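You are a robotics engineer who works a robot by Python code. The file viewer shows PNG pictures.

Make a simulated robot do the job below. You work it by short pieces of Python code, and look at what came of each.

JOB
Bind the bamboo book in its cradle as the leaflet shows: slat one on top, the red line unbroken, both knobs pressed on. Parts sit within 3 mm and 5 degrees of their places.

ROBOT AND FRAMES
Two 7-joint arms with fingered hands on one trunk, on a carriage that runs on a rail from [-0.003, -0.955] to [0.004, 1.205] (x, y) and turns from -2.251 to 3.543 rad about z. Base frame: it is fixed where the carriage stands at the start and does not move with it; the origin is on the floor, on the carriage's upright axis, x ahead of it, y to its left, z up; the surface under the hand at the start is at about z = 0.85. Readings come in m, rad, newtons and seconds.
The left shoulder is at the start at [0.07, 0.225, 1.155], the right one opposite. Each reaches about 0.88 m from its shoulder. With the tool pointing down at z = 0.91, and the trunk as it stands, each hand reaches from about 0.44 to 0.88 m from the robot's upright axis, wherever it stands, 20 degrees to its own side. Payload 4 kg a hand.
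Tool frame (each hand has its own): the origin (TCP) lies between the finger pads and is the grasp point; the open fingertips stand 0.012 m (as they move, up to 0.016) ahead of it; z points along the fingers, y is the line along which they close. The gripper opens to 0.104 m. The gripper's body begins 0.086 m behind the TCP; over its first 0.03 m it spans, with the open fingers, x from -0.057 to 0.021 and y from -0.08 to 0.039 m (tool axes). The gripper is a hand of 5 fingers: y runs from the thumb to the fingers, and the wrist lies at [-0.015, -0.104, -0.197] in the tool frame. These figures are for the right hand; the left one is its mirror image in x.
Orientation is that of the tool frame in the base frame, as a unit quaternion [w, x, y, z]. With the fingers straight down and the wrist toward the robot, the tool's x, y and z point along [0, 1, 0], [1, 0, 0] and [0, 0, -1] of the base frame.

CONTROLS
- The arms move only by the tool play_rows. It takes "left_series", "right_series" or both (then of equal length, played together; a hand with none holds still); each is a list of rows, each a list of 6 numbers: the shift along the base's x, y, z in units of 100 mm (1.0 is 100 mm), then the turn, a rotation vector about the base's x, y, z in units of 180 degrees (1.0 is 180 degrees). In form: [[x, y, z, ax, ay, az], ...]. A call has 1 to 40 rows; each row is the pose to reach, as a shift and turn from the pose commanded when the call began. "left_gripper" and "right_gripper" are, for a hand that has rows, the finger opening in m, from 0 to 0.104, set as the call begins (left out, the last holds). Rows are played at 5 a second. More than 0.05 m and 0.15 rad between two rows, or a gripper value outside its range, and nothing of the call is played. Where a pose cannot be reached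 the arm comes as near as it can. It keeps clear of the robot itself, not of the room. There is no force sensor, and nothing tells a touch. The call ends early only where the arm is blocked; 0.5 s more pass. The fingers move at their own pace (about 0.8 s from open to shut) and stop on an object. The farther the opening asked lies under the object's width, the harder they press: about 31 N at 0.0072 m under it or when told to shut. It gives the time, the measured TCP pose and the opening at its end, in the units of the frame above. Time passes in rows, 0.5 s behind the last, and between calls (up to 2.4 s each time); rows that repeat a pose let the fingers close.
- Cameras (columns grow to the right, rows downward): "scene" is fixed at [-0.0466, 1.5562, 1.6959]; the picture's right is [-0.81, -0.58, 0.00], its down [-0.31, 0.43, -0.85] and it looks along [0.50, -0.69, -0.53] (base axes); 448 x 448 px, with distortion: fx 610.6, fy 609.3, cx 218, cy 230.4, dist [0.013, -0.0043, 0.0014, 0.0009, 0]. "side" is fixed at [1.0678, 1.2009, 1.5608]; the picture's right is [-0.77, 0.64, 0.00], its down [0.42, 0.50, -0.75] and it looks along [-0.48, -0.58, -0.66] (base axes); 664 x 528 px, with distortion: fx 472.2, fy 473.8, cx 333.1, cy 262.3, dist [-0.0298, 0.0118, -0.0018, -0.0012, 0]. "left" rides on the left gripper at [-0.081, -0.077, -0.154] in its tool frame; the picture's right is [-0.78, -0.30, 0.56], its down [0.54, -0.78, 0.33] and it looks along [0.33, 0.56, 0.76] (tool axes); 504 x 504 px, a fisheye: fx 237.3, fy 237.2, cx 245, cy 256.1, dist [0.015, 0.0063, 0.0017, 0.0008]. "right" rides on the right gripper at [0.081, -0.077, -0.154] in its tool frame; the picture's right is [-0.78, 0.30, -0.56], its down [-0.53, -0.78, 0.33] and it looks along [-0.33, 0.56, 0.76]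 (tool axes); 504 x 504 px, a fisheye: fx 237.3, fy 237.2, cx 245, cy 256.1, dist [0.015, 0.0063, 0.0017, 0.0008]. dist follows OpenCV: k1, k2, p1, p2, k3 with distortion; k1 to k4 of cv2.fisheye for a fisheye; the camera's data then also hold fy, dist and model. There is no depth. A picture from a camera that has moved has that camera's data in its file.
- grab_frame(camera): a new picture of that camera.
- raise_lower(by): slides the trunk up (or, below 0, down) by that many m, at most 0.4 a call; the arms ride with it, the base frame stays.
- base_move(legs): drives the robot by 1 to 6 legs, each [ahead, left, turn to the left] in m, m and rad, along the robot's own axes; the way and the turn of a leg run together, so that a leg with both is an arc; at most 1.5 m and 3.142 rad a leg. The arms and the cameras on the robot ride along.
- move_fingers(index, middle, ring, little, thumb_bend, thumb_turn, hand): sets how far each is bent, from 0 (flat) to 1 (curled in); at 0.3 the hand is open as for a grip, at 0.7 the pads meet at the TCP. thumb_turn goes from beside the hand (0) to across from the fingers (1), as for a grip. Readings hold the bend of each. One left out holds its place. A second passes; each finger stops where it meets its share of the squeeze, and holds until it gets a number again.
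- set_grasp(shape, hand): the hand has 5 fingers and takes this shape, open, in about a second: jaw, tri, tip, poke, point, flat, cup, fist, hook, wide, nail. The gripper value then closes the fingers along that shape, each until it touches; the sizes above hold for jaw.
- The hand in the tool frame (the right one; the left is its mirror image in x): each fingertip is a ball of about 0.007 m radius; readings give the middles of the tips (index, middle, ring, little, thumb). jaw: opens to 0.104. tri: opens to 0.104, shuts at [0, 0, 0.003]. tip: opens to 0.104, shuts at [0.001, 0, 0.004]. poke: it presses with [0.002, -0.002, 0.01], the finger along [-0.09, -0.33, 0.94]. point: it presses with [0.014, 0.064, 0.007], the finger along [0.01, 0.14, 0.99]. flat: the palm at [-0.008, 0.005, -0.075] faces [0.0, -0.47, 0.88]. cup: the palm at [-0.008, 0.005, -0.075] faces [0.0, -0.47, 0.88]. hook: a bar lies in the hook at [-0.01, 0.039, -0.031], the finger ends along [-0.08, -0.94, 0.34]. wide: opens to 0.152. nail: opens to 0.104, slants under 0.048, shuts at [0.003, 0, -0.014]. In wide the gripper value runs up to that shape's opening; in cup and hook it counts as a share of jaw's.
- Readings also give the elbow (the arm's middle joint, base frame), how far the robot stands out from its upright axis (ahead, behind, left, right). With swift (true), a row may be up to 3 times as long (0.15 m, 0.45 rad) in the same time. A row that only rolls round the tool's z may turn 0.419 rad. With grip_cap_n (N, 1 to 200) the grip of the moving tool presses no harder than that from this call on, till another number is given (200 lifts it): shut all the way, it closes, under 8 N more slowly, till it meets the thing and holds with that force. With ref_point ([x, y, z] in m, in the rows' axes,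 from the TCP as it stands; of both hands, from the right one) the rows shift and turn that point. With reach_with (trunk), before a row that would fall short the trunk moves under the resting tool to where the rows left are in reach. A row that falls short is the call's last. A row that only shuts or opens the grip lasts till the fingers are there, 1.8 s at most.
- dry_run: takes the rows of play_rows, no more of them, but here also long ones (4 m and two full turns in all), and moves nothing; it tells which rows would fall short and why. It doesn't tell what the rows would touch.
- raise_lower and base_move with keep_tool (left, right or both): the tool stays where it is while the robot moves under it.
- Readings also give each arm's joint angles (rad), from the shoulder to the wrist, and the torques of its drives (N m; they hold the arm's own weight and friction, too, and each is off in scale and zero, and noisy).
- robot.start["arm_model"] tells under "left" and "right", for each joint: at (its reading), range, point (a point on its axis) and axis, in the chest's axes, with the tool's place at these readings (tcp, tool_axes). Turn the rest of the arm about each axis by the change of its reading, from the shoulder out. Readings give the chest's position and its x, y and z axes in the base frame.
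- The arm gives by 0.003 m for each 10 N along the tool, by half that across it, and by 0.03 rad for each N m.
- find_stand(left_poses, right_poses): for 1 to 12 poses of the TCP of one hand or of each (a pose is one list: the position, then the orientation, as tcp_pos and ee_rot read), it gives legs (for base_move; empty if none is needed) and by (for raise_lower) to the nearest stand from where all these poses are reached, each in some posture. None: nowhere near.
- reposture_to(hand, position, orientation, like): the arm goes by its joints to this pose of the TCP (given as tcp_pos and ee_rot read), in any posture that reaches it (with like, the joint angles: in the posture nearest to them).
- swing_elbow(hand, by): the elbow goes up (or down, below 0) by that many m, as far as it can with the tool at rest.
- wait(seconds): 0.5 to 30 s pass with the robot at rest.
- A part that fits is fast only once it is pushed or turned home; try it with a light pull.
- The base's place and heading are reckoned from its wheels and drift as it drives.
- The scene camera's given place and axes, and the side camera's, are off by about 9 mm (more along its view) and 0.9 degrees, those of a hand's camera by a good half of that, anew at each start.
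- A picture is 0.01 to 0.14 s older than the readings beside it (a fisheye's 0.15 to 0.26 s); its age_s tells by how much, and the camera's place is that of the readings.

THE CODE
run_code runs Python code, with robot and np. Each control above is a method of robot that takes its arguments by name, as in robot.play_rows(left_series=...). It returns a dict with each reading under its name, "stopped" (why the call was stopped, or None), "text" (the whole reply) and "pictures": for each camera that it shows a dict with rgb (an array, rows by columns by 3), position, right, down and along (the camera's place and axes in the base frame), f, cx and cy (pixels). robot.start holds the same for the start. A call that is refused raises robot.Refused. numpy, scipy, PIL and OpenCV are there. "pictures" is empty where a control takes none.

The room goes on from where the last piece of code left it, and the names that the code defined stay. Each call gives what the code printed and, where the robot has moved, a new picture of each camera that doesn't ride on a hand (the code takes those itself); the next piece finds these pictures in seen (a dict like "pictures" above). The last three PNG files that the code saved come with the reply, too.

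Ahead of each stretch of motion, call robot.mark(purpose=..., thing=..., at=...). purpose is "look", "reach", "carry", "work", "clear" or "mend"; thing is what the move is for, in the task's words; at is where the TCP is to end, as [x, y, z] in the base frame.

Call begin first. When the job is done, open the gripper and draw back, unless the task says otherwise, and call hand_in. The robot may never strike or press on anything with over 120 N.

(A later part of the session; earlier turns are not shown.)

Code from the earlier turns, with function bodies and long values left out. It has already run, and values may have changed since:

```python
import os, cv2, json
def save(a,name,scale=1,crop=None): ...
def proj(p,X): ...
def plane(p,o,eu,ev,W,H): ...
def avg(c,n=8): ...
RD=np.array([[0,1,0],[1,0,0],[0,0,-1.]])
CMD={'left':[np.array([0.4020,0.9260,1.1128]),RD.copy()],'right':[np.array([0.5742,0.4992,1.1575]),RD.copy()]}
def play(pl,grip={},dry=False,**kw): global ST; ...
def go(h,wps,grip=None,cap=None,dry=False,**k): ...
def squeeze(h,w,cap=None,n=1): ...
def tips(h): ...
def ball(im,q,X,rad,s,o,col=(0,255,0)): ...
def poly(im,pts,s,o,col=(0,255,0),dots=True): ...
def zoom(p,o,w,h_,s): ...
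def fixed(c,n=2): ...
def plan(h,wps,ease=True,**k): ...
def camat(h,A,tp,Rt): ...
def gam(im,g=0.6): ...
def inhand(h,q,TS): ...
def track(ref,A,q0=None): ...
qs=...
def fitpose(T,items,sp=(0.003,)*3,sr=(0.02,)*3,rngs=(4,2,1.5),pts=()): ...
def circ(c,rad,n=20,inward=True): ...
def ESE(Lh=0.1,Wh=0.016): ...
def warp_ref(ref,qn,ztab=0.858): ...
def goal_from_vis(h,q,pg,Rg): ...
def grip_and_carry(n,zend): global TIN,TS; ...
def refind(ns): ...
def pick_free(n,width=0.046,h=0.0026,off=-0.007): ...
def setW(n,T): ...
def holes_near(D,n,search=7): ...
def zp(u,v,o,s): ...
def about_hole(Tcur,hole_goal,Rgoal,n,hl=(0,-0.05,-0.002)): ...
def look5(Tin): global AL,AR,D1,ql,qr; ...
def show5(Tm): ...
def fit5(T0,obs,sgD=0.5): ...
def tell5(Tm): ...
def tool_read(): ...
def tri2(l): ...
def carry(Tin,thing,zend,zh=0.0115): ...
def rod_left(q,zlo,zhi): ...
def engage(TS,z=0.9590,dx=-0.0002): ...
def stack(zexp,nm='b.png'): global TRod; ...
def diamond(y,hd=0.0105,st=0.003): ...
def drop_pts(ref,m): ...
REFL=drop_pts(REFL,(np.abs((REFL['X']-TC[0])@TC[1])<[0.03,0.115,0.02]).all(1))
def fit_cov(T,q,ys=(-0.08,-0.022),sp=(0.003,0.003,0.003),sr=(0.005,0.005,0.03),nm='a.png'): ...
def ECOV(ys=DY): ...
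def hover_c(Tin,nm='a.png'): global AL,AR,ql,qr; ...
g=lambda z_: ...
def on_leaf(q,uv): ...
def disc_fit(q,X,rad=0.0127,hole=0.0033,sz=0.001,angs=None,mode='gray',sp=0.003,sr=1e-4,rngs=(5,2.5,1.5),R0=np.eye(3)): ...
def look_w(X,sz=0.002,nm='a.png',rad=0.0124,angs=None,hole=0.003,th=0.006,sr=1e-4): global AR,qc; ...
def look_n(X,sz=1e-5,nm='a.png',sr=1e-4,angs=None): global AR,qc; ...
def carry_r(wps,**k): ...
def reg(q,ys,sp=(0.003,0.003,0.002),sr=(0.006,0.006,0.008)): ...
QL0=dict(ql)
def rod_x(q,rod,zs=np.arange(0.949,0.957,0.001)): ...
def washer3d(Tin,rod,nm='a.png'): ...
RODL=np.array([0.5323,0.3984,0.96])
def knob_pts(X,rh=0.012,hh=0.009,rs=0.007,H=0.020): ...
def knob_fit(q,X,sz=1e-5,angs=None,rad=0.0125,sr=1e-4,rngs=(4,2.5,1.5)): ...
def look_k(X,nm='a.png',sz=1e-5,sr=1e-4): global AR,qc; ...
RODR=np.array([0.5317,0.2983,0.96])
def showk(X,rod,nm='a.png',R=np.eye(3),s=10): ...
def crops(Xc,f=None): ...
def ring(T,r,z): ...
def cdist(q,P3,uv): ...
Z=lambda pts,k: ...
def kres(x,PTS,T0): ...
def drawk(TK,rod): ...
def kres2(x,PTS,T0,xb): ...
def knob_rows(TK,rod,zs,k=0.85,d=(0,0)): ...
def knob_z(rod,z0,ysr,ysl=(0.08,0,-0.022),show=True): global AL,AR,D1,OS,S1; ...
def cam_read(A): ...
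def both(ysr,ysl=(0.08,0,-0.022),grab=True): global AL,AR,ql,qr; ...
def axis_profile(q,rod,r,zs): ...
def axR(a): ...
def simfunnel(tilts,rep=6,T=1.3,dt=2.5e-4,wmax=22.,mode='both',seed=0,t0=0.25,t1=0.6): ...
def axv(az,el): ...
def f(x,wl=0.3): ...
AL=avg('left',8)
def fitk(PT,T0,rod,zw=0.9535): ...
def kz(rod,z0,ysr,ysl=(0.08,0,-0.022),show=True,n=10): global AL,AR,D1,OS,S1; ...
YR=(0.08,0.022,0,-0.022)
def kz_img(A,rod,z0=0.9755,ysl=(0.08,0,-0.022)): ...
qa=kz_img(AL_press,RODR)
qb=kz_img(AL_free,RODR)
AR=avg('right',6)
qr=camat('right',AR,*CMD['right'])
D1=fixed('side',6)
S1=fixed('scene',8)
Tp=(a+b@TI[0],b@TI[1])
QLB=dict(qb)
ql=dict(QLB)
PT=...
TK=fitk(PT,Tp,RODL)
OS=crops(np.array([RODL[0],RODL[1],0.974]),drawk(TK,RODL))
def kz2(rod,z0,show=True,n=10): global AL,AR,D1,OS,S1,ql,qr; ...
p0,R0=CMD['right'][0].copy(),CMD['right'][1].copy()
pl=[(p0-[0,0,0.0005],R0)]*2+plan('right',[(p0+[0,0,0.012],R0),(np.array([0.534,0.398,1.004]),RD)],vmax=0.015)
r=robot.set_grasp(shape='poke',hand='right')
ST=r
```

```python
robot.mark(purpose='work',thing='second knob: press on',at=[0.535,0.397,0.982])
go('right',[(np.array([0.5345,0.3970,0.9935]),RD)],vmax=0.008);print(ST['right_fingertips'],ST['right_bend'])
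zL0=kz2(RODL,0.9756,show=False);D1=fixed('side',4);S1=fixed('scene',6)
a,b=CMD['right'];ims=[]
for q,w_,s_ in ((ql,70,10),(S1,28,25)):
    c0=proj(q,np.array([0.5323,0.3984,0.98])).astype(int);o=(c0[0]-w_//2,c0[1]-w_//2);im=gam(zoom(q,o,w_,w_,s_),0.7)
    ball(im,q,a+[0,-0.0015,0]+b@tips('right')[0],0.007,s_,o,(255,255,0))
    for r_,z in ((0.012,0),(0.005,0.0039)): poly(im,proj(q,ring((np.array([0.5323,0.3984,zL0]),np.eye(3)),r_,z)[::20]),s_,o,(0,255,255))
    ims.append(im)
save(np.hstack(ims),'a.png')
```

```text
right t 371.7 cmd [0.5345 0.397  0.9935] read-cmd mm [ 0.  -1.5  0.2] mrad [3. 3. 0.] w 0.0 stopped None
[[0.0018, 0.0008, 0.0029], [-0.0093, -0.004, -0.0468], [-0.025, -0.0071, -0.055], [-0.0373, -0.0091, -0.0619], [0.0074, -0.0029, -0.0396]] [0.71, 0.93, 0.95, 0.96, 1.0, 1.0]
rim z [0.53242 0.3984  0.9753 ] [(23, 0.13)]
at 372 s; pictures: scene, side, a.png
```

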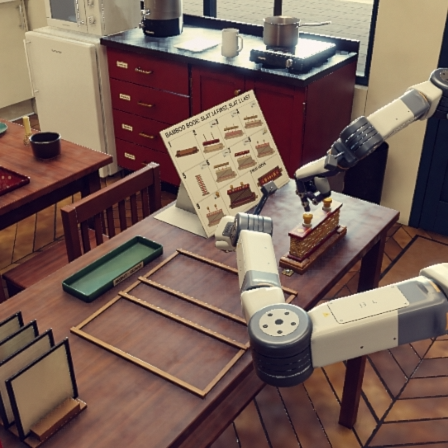

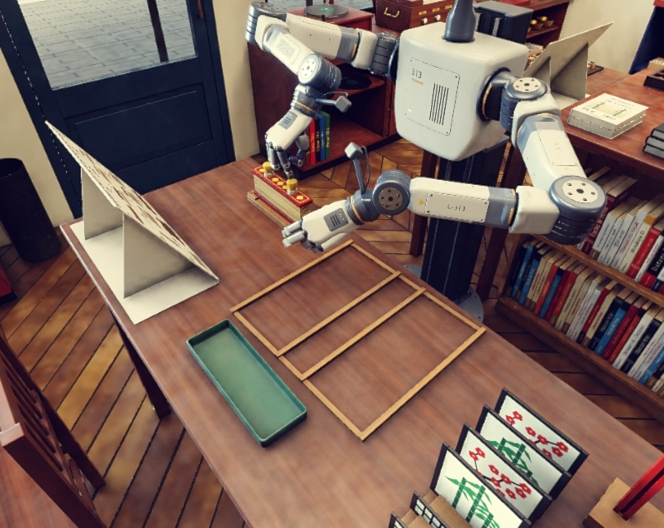

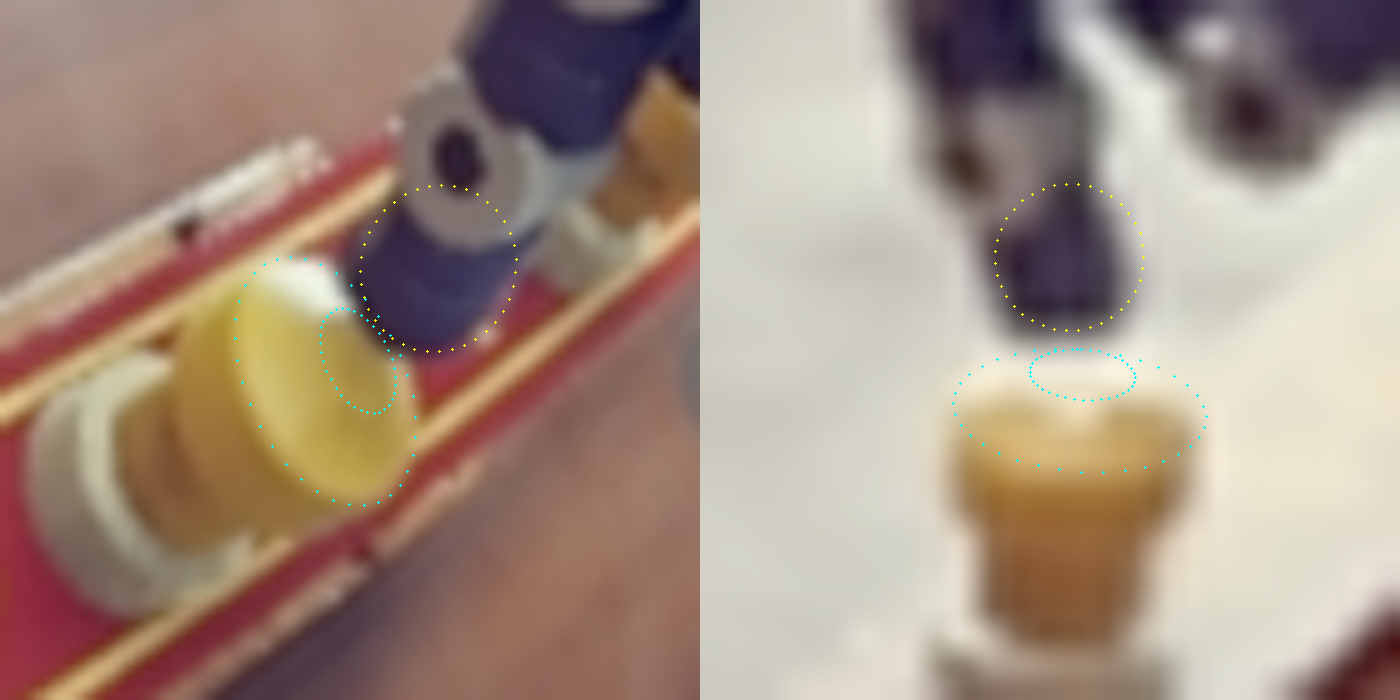

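```python
PP=np.array([0.5316,0.3981])
pl=[(np.r_[PP,z],RD) for z in (0.992,0.9895,0.987,0.9845,0.9825,0.9825)]
r=play({'right':pl});print(r['right_fingertips'][0],r['right_bend'][0],r['right_joint torques'])
def showp(rod,z0):
    global S1
    z=kz2(rod,z0,show=False);S1=fixed('scene',6);ims=[]
    for q,w_,s_ in ((ql,70,10),(S1,28,25)):
        c0=proj(q,np.array([rod[0],rod[1],0.975])).astype(int);o=(min(c0[0]-w_//2,q['rgb'].shape[1]-w_),c0[1]-w_//2);im=gam(zoom(q,o,w_,w_,s_),0.7)
        for r_,z_ in ((0.012,0),(0.0085,-0.0208)): poly(im,proj(q,ring((np.array([rod[0],rod[1],z]),np.eye(3)),r_,z_)[::20]),s_,o,(0,255,255))
        ims.append(im)
    save(np.hstack(ims),'a.png');return z
AL_L0=AL;zL1=showp(RODL,0.975);AL_L1=AL
```

```text
right t 373.3 cmd [0.5316 0.3981 0.9825] read-cmd mm [ 0.6 -0.7  6.2] mrad [ 6. -8.  0.] w 0.0 stopped None
[0.0022, -0.0003, 0.0028] 0.71 [10.72, -1.53, 2.86, 0.84, 1.2, -0.03, -0.25]
rim z [0.53246 0.3984  0.97531] [(22, 0.11)]
at 373 s; pictures: scene, side, a.png
```

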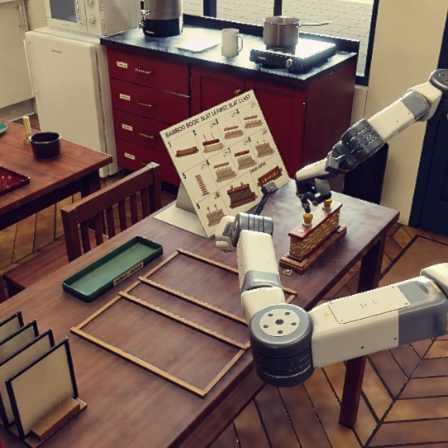

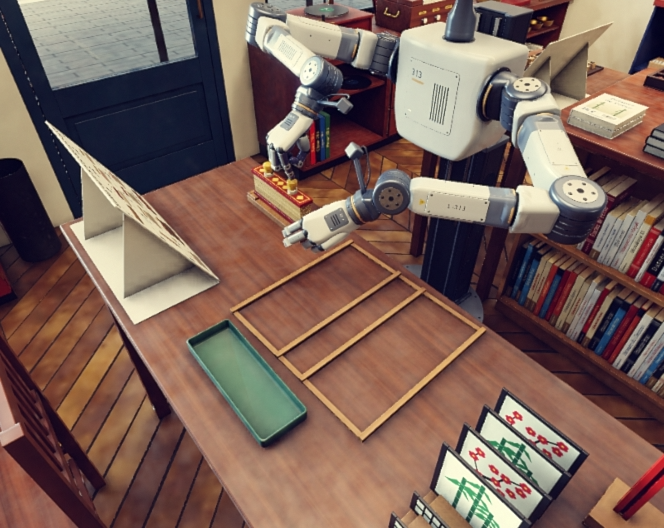

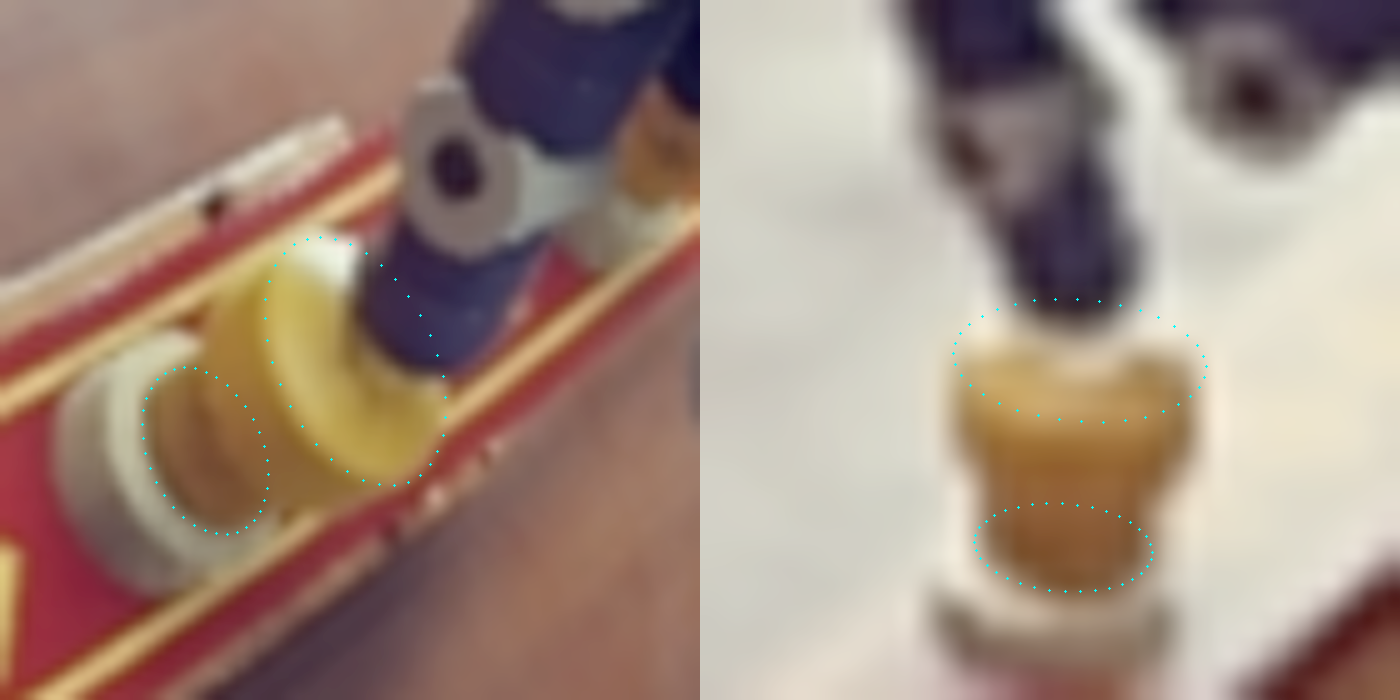

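```python
pl=[(np.r_[PP,z],RD) for z in (0.980,0.9775,0.975,0.975)]
r=play({'right':pl});print(r['right_fingertips'][0],r['right_bend'][0],r['right_joint torques'])
zL2=showp(RODL,0.975);AL_L2=AL
```

```text
right t 374.5 cmd [0.5316 0.3981 0.975 ] read-cmd mm [ 1.1 -0.5 12.9] mrad [  7. -18.  -3.] w 0.0 stopped None
[0.0027, -0.0023, 0.0017] 0.71 [4.7, -2.33, -1.31, 2.58, 2.45, -0.16, -0.31]
rim z [0.5332  0.3984  0.97416] [(22, 0.1)]
at 375 s; pictures: scene, side, a.png
```

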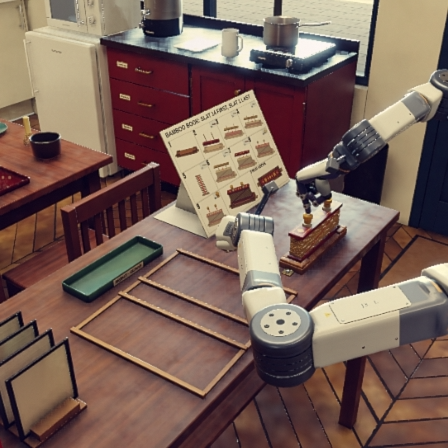

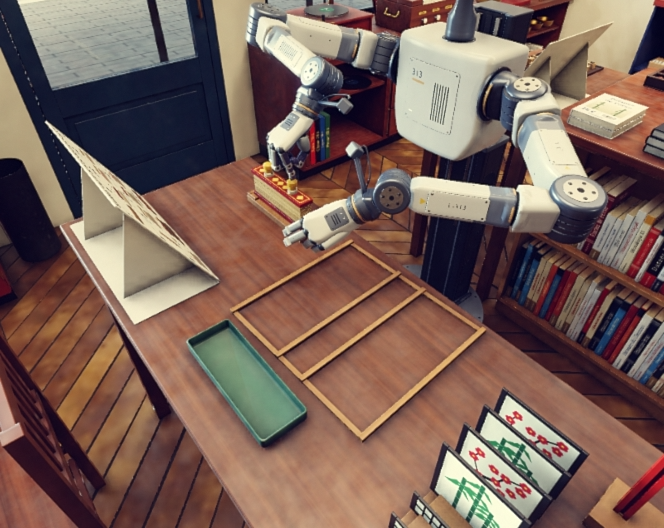

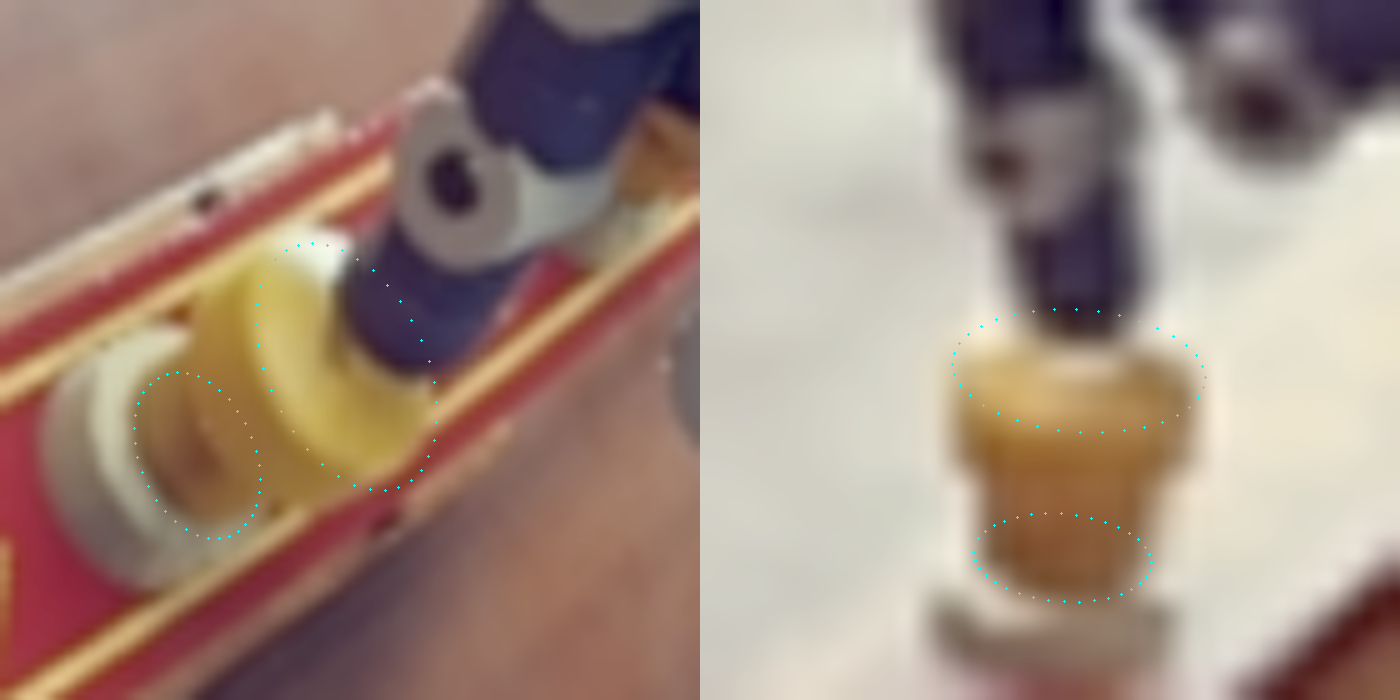

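```python
def trk(A):
    q=dict(QL0);q.pop('g',None);q['rgb']=A['rgb'];q,il0=track(warp_ref(REFL,QL0),A,q);q=dict(q);q.pop('g',None);q['position']=q['position']+np.array([-0.00008,-0.0034,0.0001]);q['rgb']=A['rgb'];return q,il0
def relz(A,rod,z0=0.9753):
    q,il0=trk(A);out=[]
    for rad,z,mode,sg in ((0.012,z0,'slat',-1),):
        E=[e for e in circ([0,0,0],rad,60,inward=False) if e[0][1]>0.004]
        T,info,M=fitpose((np.array([rod[0],rod[1],z]),np.eye(3)),[(q,E,mode,sg)],sp=(0.0005,0.0002,0.004),sr=(1e-4,)*3,rngs=(4,2.5,1.5));print(il0,T[0].round(5),info)
    return q
def rect(qs,rod,nm='a.png'):
    ims=[];prof=[]
    for q in qs:
        d=q['position']-rod;d[2]=0;d/=np.linalg.norm(d);e=np.cross([0,0,1],d)
        im=plane(q,np.array([rod[0],rod[1],0.987])-e*0.018+d*0.0085,e*0.00008,[0,0,-0.00008],450,650);ims.append(gam(im,0.7));prof.append(im[:,190:260].astype(float).mean(1))
    im=np.hstack(ims).copy()
    for z in np.arange(0.94,0.986,0.005):
        v=int((0.987-z)/0.00008);cv2.putText(im,'%.3f'%z,(2,v+4),0,0.45,(0,255,255),1)
        for k in range(1,len(qs)): cv2.line(im,(k*450-17,v),(k*450+17,v),(0,255,255),1)
    save(im,nm);return prof
def edges(prof):
    zz=0.987-np.arange(650)*0.00008
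    for p in prof:
        o=[]
        for (za,zb,f_) in ((0.976,0.969,lambda p:-(p[:,1])),(0.9575,0.952,lambda p:p[:,2]),(0.947,0.941,lambda p:p[:,0]-p[:,1])):
            g=np.gradient(cv2.GaussianBlur(f_(p)[:,None],(1,0),sigmaX=0.1,sigmaY=4)[:,0]);m=(zz<=za)&(zz>=zb);w=np.maximum(g[m]-0.5*g[m].max(),0);o.append((zz[m]*w).sum()/w.sum()*1000)
        print('rim %.2f stem foot %.2f washer foot %.2f | rim-washer %.2f foot-washer %.2f'%(o[0],o[1],o[2],o[0]-o[2],o[1]-o[2]))
qs=[relz(A,RODL) for A in (AL_L0,AL_L1,AL_L2)]
edges(rect(qs,RODL))
edges(rect([qa,qb],RODR,'b.png'))
```

```text
Traceback (most recent call last):
  File "code208", line 26, in <module>
    qs=[relz(A,RODL) for A in (AL_L0,AL_L1,AL_L2)]
        ~~~~^^^^^^^^
  File "code208", line 7, in relz
    T,info,M=fitpose((np.array([rod[0],rod[1],z]),np.eye(3)),[(q,E,mode,sg)],sp=(0.0005,0.0002,0.004),sr=(1e-4,)*3,rngs=(4,2.5,1.5));print(il0,T[0].round(5),info)
             ~~~~~~~^^^^^^^^^^^^^^^^^^^^^^^^^^^^^^^^^^^^^^^^^^^^^^^^^^^^^^^^^^^^^^^^^^^^^^^^^^^^^^^^^^^^^^^^^^^^^^^^^^^^^^^^^^^^^^^^
  File "code49", line 6, in fitpose
    M=[(q,edges(q,pose_upd(T,x),E,mode,rg,sign)) for q,E,mode,sign in items]
          ~~~~~^^^^^^^^^^^^^^^^^^^^^^^^^^^^^^^^
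TypeError: edges() takes 1 positional argument but 6 were given
at 375 s; pictures: none, as the robot has not moved
```

```python
prof_edges=edges
import linecache, ast
found=[]
for i in range(1,208):
    L=linecache.getlines('code%d'%i)
    s_=''.join(L)
    if 'def edges(' in s_:
        for nd in ast.parse(s_).body:
            if isinstance(nd,ast.FunctionDef) and nd.name=='edges': found.append((i,ast.get_source_segment(s_,nd)))
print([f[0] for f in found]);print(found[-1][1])
exec(found[-1][1])
qs=[relz(A,RODL) for A in (AL_L0,AL_L1,AL_L2)]
prof_edges(rect(qs,RODL))
prof_edges(rect([qa,qb],RODR,'b.png'))
```

```text
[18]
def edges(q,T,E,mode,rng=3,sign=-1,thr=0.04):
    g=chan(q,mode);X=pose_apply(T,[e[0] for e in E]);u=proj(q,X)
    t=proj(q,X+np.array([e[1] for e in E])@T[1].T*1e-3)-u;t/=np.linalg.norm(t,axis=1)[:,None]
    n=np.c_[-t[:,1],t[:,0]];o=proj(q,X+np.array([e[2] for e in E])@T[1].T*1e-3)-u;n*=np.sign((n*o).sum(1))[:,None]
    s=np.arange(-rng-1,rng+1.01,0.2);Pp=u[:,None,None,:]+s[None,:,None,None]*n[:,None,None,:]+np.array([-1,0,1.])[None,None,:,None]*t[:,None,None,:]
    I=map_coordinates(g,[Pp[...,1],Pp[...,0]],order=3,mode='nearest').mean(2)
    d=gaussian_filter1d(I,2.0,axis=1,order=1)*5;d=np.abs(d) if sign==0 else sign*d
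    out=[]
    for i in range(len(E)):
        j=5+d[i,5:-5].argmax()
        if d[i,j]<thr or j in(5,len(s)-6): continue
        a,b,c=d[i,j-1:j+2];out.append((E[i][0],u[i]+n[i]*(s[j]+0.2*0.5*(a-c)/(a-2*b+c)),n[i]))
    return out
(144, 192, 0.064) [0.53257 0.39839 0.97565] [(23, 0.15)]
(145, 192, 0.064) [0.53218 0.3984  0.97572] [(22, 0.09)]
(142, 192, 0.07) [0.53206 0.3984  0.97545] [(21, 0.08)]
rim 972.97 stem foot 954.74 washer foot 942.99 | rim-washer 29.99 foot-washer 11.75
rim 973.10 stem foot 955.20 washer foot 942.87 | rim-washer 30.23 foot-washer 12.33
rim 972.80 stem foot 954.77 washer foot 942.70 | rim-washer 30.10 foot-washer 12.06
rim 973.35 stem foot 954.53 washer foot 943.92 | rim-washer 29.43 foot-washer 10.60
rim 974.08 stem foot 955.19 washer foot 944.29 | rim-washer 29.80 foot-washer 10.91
at 375 s; pictures: a.png, b.png
```

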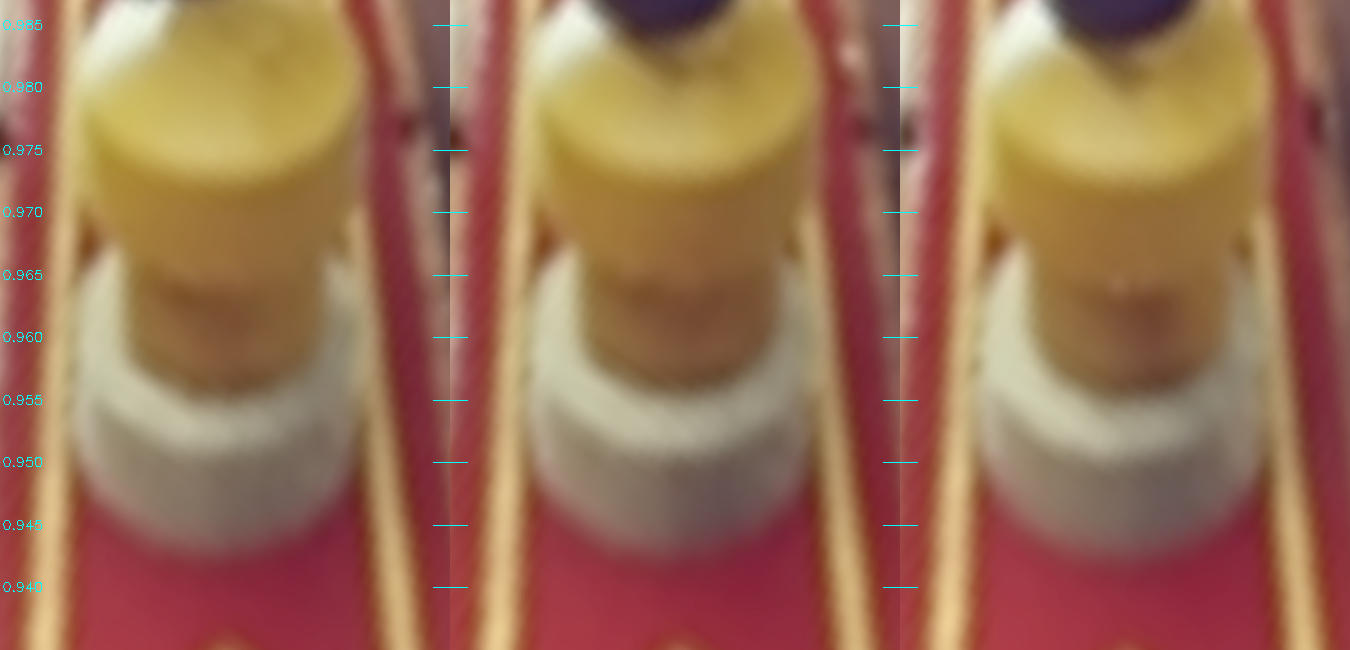

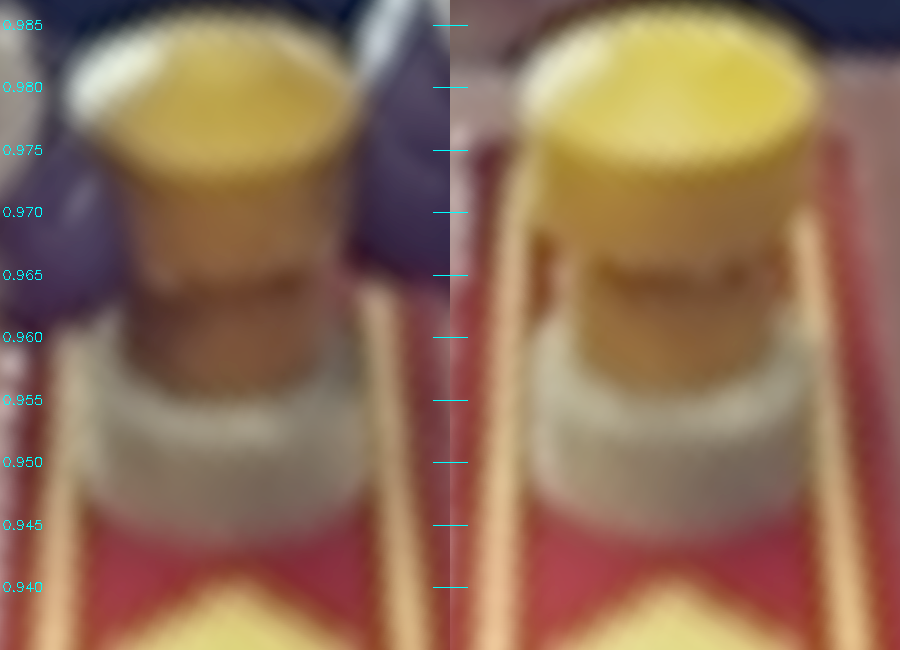

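```python
PQ=np.array([0.5310,0.2980])
robot.mark(purpose='work',thing='first knob: press on',at=[0.531,0.298,0.976])
pl=[(np.r_[PP,z],RD) for z in (0.979,0.984,0.989)]
save_cmd=[CMD['right'][0].copy(),CMD['right'][1].copy()]
CMD['right']=[np.r_[PP,0.989],RD]
pl2=plan('right',[(np.r_[PP,1.001],RD),(np.r_[PQ,1.001],RD),(np.r_[PQ,0.9915],RD)],vmax=0.03,acc=0.012,rnd=0.01,ease=False)
CMD['right']=save_cmd
pl=pl+pl2+[(np.r_[PQ,z],RD) for z in (0.9895,0.987,0.984,0.981,0.978,0.9755,0.9755,0.9755)]
r=play({'right':pl});print(r['right_fingertips'][0],r['right_bend'][0],r['right_joint torques'])
AL_R2=avg('left',10);q=relz(AL_R2,RODR);prof_edges(rect([qb,q],RODR))
S1=fixed('scene',6);c0=proj(S1,np.array([0.532,0.348,0.97])).astype(int);save(gam(zoom(S1,(c0[0]-30,c0[1]-30),60,60,14),0.7),'b.png')
```

```text
right t 378.4 cmd [0.531  0.298  0.9755] read-cmd mm [ 2.2 -0.1 13.1] mrad [  8. -20.  -1.] w 0.0 stopped None
[0.0027, -0.0023, 0.0017] 0.72 [2.73, -3.4, -1.99, 2.85, 2.73, 0.05, -0.34]
(140, 192, 0.071) [0.53193 0.2983  0.97572] [(23, 0.06)]
rim 974.08 stem foot 955.19 washer foot 944.29 | rim-washer 29.80 foot-washer 10.91
rim 973.93 stem foot 955.15 washer foot 944.24 | rim-washer 29.69 foot-washer 10.91
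at 378 s; pictures: scene, side, a.png, b.png
```

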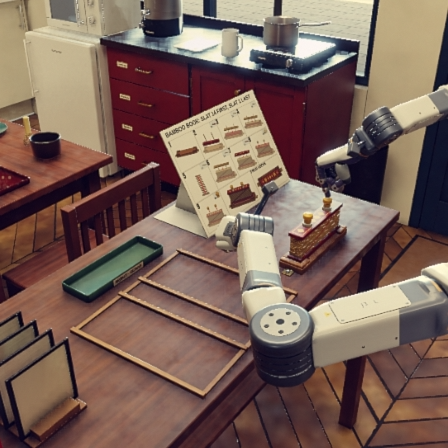

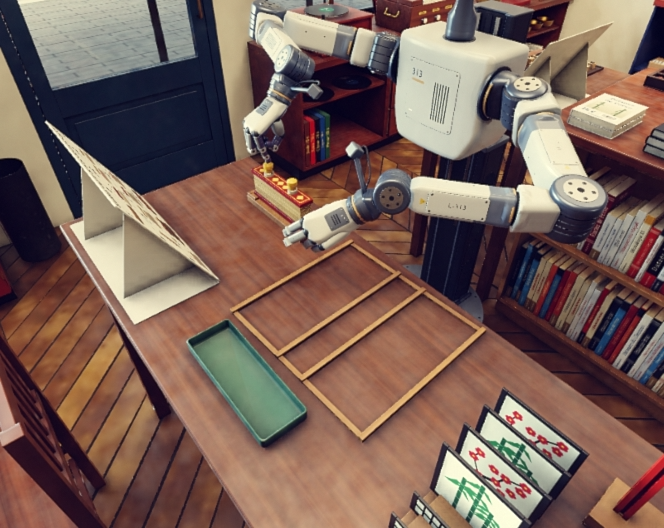

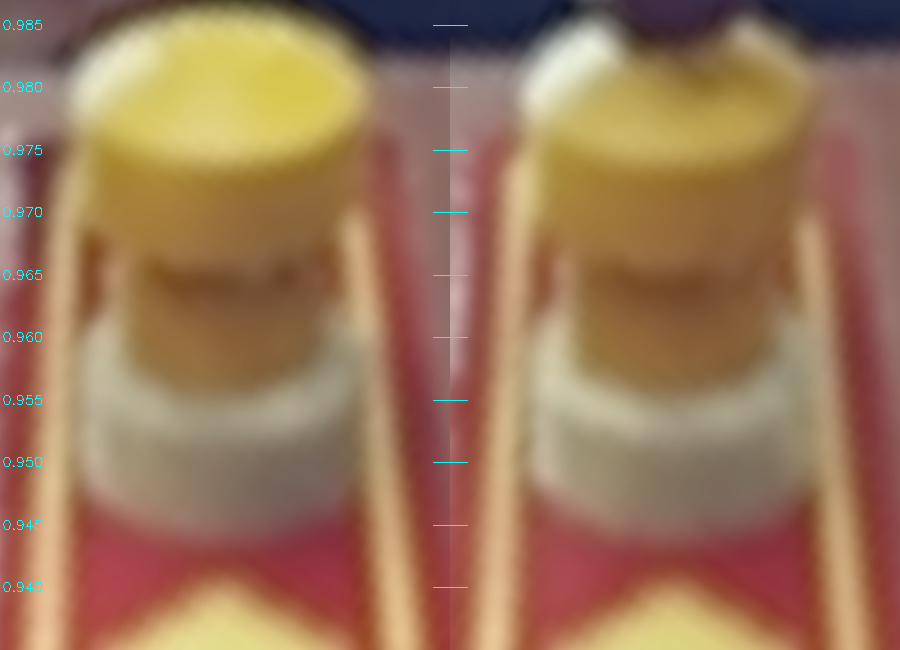

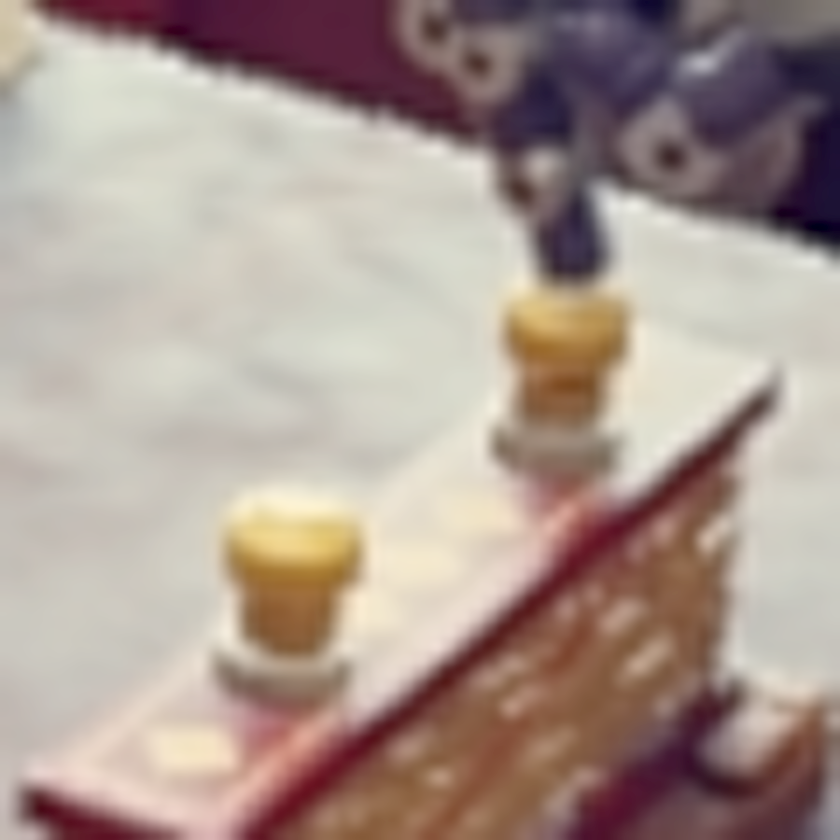

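```python
PT1=np.array([0.5306,0.2998,0.9757])
robot.mark(purpose='reach',thing='first knob: try with a light pull',at=PT1.tolist())
pl=[(np.r_[PQ,z],RD) for z in (0.9795,0.985,0.991)]+[(np.array([0.5308,0.299,0.998]),RD),(np.array([0.5306,0.2998,1.002]),RD)]
r=play({'right':pl})
r=robot.set_grasp(shape='tip',hand='right');ST=r
pl=plan('right',[(PT1,RD)],vmax=0.008);pl=pl+[pl[-1]]
r=play({'right':pl},{'right':0.036});print(tips('right')[[0,4]].tolist())
AL=avg('left',10);AR=avg('right',6);both(YR,grab=False);D1=fixed('side',4);S1=fixed('scene',4)
AL_R3=AL
Tk,info,rs=knob_fit(qr,np.array([RODR[0],RODR[1],0.9757]),rad=0.012,sz=0.003);print(Tk[0],info,rs,inhand('right',qr,Tk)[0]*1000)
OS=crops(np.array([RODR[0],RODR[1],0.968]),drawk(Tk,RODR))
```

```text
right t 379.8 cmd [0.5306 0.2998 1.002 ] read-cmd mm [-1.7 -0.8 -1.6] mrad [3. 0. 0.] w 0.0 stopped None
right t 382.5 cmd [0.5306 0.2998 0.9757] read-cmd mm [-0.3  0.7 -1.7] mrad [1. 1. 0.] w 0.0344 stopped None
[[0.0, 0.0244, 0.0044], [0.0001, -0.0259, 0.0034]]
reg (143, 192, 0.063) [(40, 0.21)] [ 1.  -3.8 -0. ] [(64, 0.11)] right vis-cmd [ 0.3 -1.7 -0.6] [ 1.  -0.1 -7.5]
[0.53326679 0.29637752 0.97348302] [(33, 0.18)] -0.13 [-1.72204517  2.41637205  1.57377039]
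at 382 s; pictures: scene, side, a.png, b.png
```

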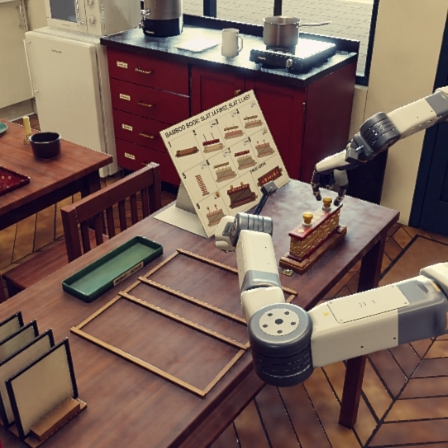

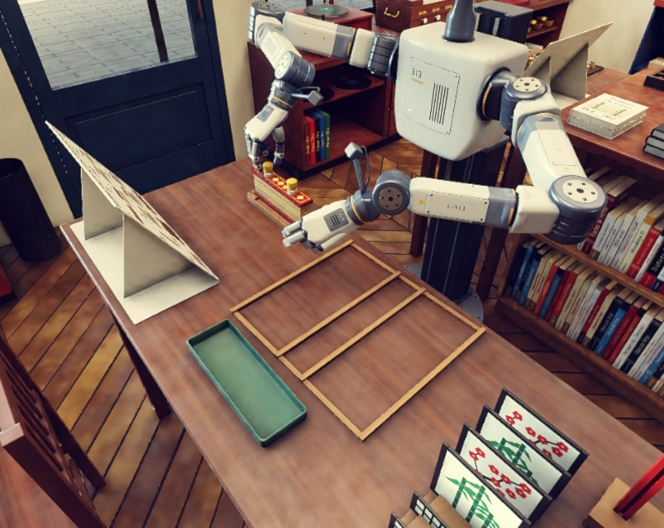

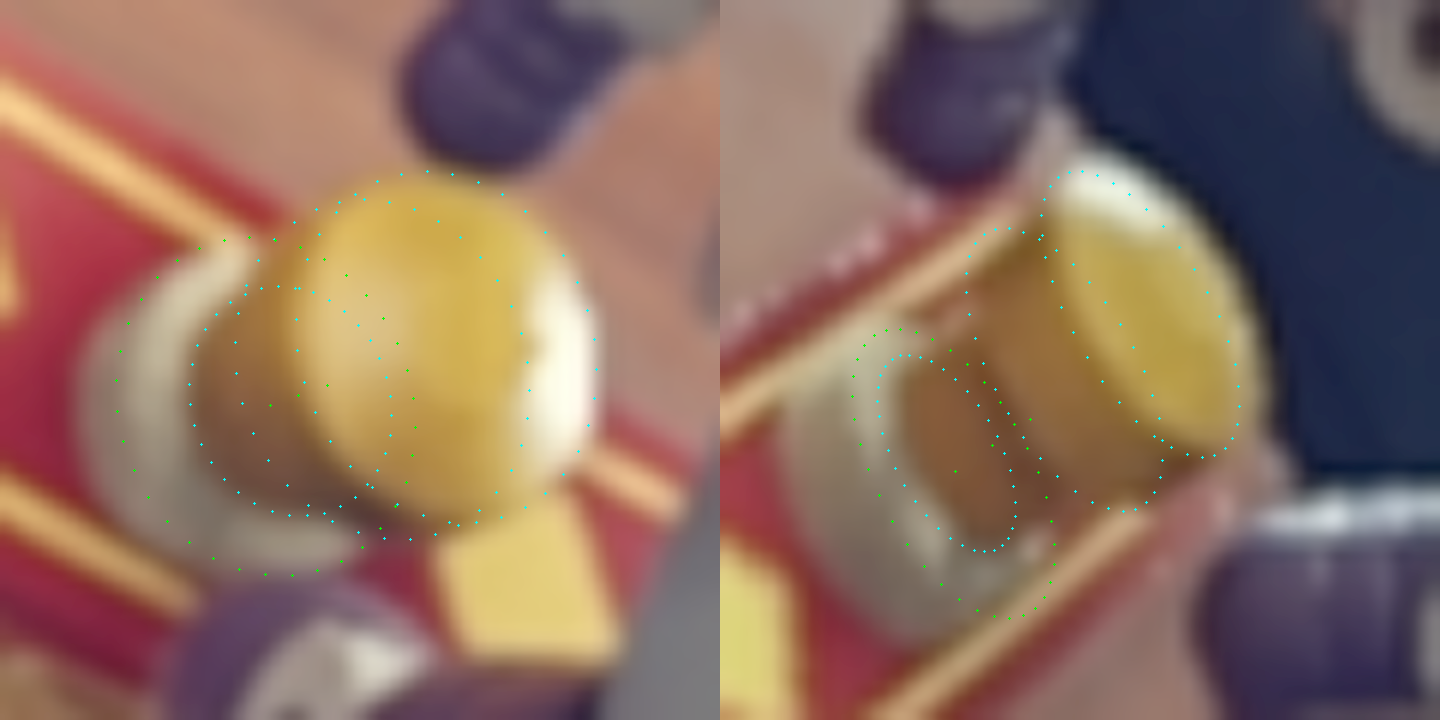

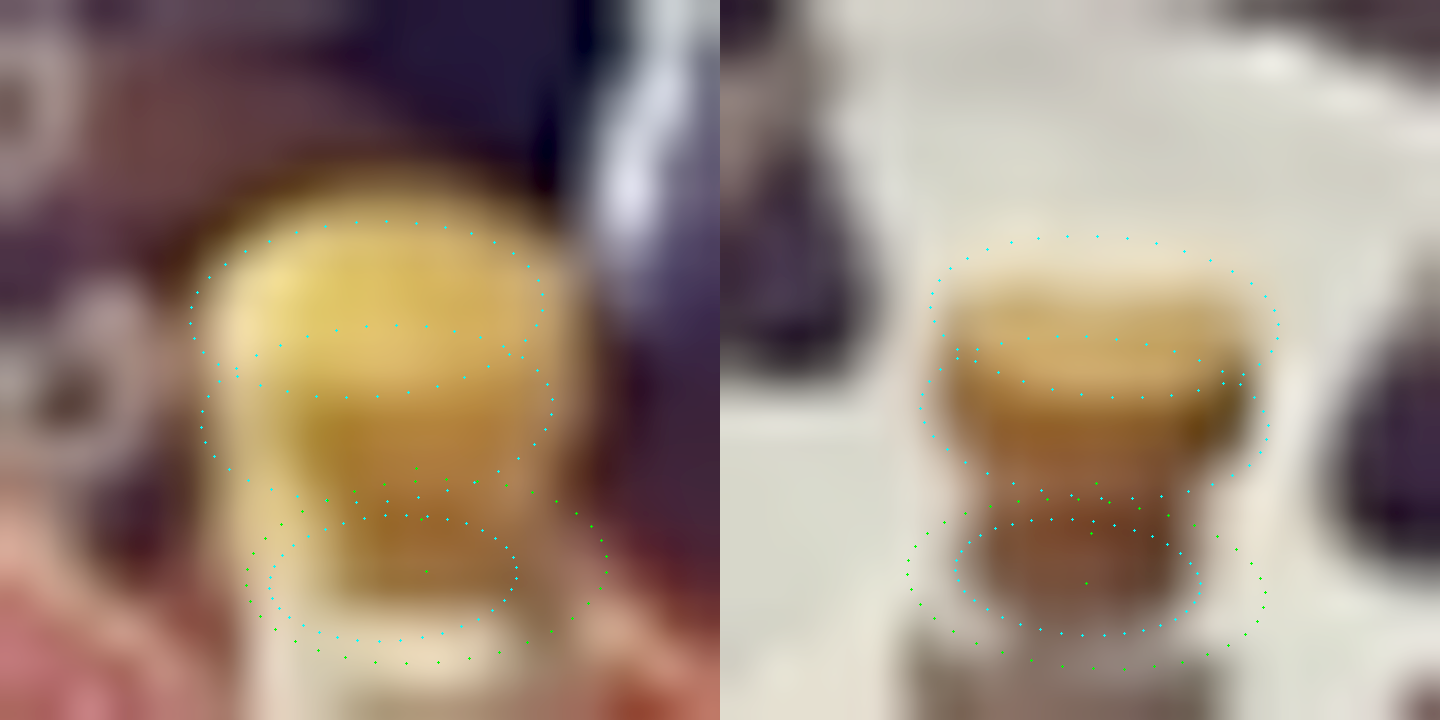

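```python
robot.mark(purpose='work',thing='first knob: try with a light pull',at=(PT1+[0,0,0.0025]).tolist())
r=squeeze('right',0.0,cap=8,n=4);print(tips('right')[[0,4]].tolist())
AL_R4=avg('left',10)
r=play({'right':[(PT1+[0,0,d],RD) for d in (0.0008,0.0017,0.0025,0.0025)]});print(tips('right')[[0,4]].tolist())
AL_R5=avg('left',10)
qs=[relz(A,RODR,z) for A,z in ((AL_R3,0.9757),(AL_R4,0.9757),(AL_R5,0.978))];prof_edges(rect(qs,RODR))
```

```text
right t 384.2 cmd [0.5306 0.2998 0.9757] read-cmd mm [ 0.   0.7 -2. ] mrad [1. 1. 0.] w 0.0179 stopped None
[[0.0011, 0.0146, 0.0041], [-0.0001, -0.018, 0.003]]
right t 385.5 cmd [0.5306 0.2998 0.9782] read-cmd mm [-0.1 -0.5 -1.7] mrad [1. 1. 0.] w 0.0179 stopped None
[[0.0011, 0.0146, 0.0041], [-0.0001, -0.018, 0.003]]
(143, 192, 0.063) [0.53207 0.2983  0.97608] [(23, 0.08)]
(143, 192, 0.066) [0.53153 0.2983  0.97629] [(23, 0.11)]
(144, 192, 0.069) [0.53154 0.2983  0.97733] [(23, 0.12)]
rim 974.30 stem foot 955.58 washer foot 944.42 | rim-washer 29.87 foot-washer 11.15
rim 974.46 stem foot 955.66 washer foot 944.61 | rim-washer 29.84 foot-washer 11.05
rim 975.32 stem foot 956.59 washer foot 945.51 | rim-washer 29.82 foot-washer 11.08
at 385 s; pictures: scene, side, a.png
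```

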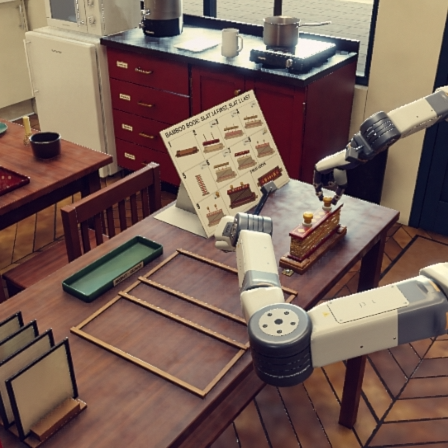

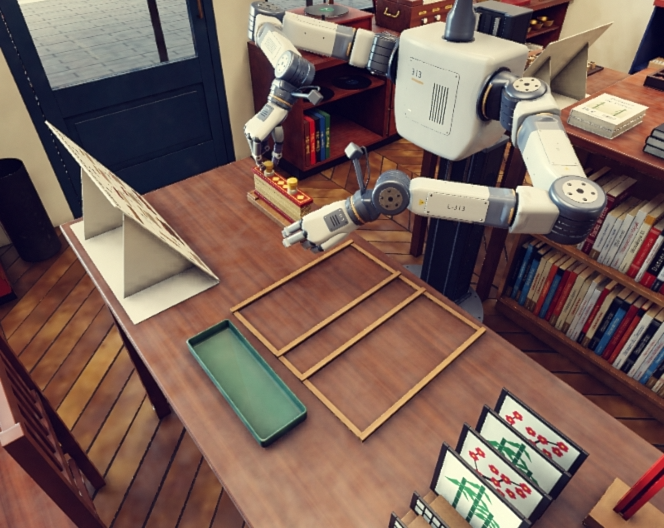

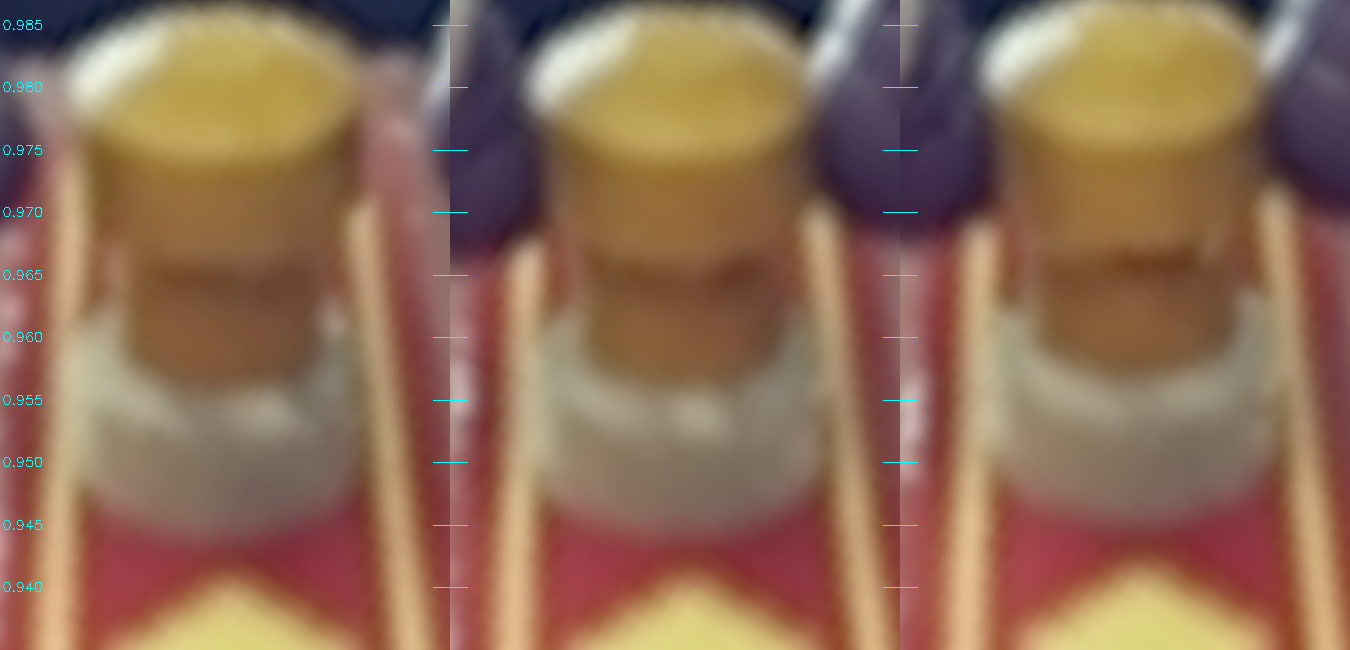

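```python
r=play({'right':[(PT1+[0,0,d],RD) for d in (0.0015,0.0005,0.0)]})
PT2=np.array([0.5314,0.4000,0.9757])
robot.mark(purpose='reach',thing='second knob: try with a light pull',at=PT2.tolist())
pl=[(PT1,RD)]*2+plan('right',[(PT1+[0,0,0.026],RD),(PT2+[0,0,0.026],RD),(PT2,RD)],vmax=0.03,acc=0.012,rnd=0.012,slow=[(-0.014,None,0.007)]);pl=pl+[pl[-1]]
r=play({'right':pl},{'right':0.038});print(tips('right')[[0,4]].tolist())
AL=avg('left',10);AR=avg('right',6);ql,_=trk(AL);qr=camat('right',AR,CMD['right'][0]+[0,-0.0015,0],RD);D1=fixed('side',4);S1=fixed('scene',4)
AL_L3=AL
Tk,info,rs=knob_fit(qr,np.array([RODL[0],RODL[1],0.9757]),rad=0.012);print(Tk[0],info,rs,inhand('right',qr,Tk)[0]*1000)
OS=crops(np.array([RODL[0],RODL[1],0.968]),drawk(Tk,RODL))
```

```text
right t 386.9 cmd [0.5306 0.2998 0.9757] read-cmd mm [-0.5 -0.9 -0.8] mrad [1. 1. 0.] w 0.0179 stopped None
right t 391.2 cmd [0.5314 0.4    0.9757] read-cmd mm [-0.1 -0.7 -0.3] mrad [1. 1. 0.] w 0.0392 stopped None
[[0.0008, 0.0257, 0.0042], [0.0005, -0.0272, 0.003]]
[0.5317776  0.39701198 0.97569992] [(31, 0.19)] -0.26 [-1.48802090e+00  3.77600655e-01  7.62296819e-05]
at 391 s; pictures: scene, side, a.png, b.png
```

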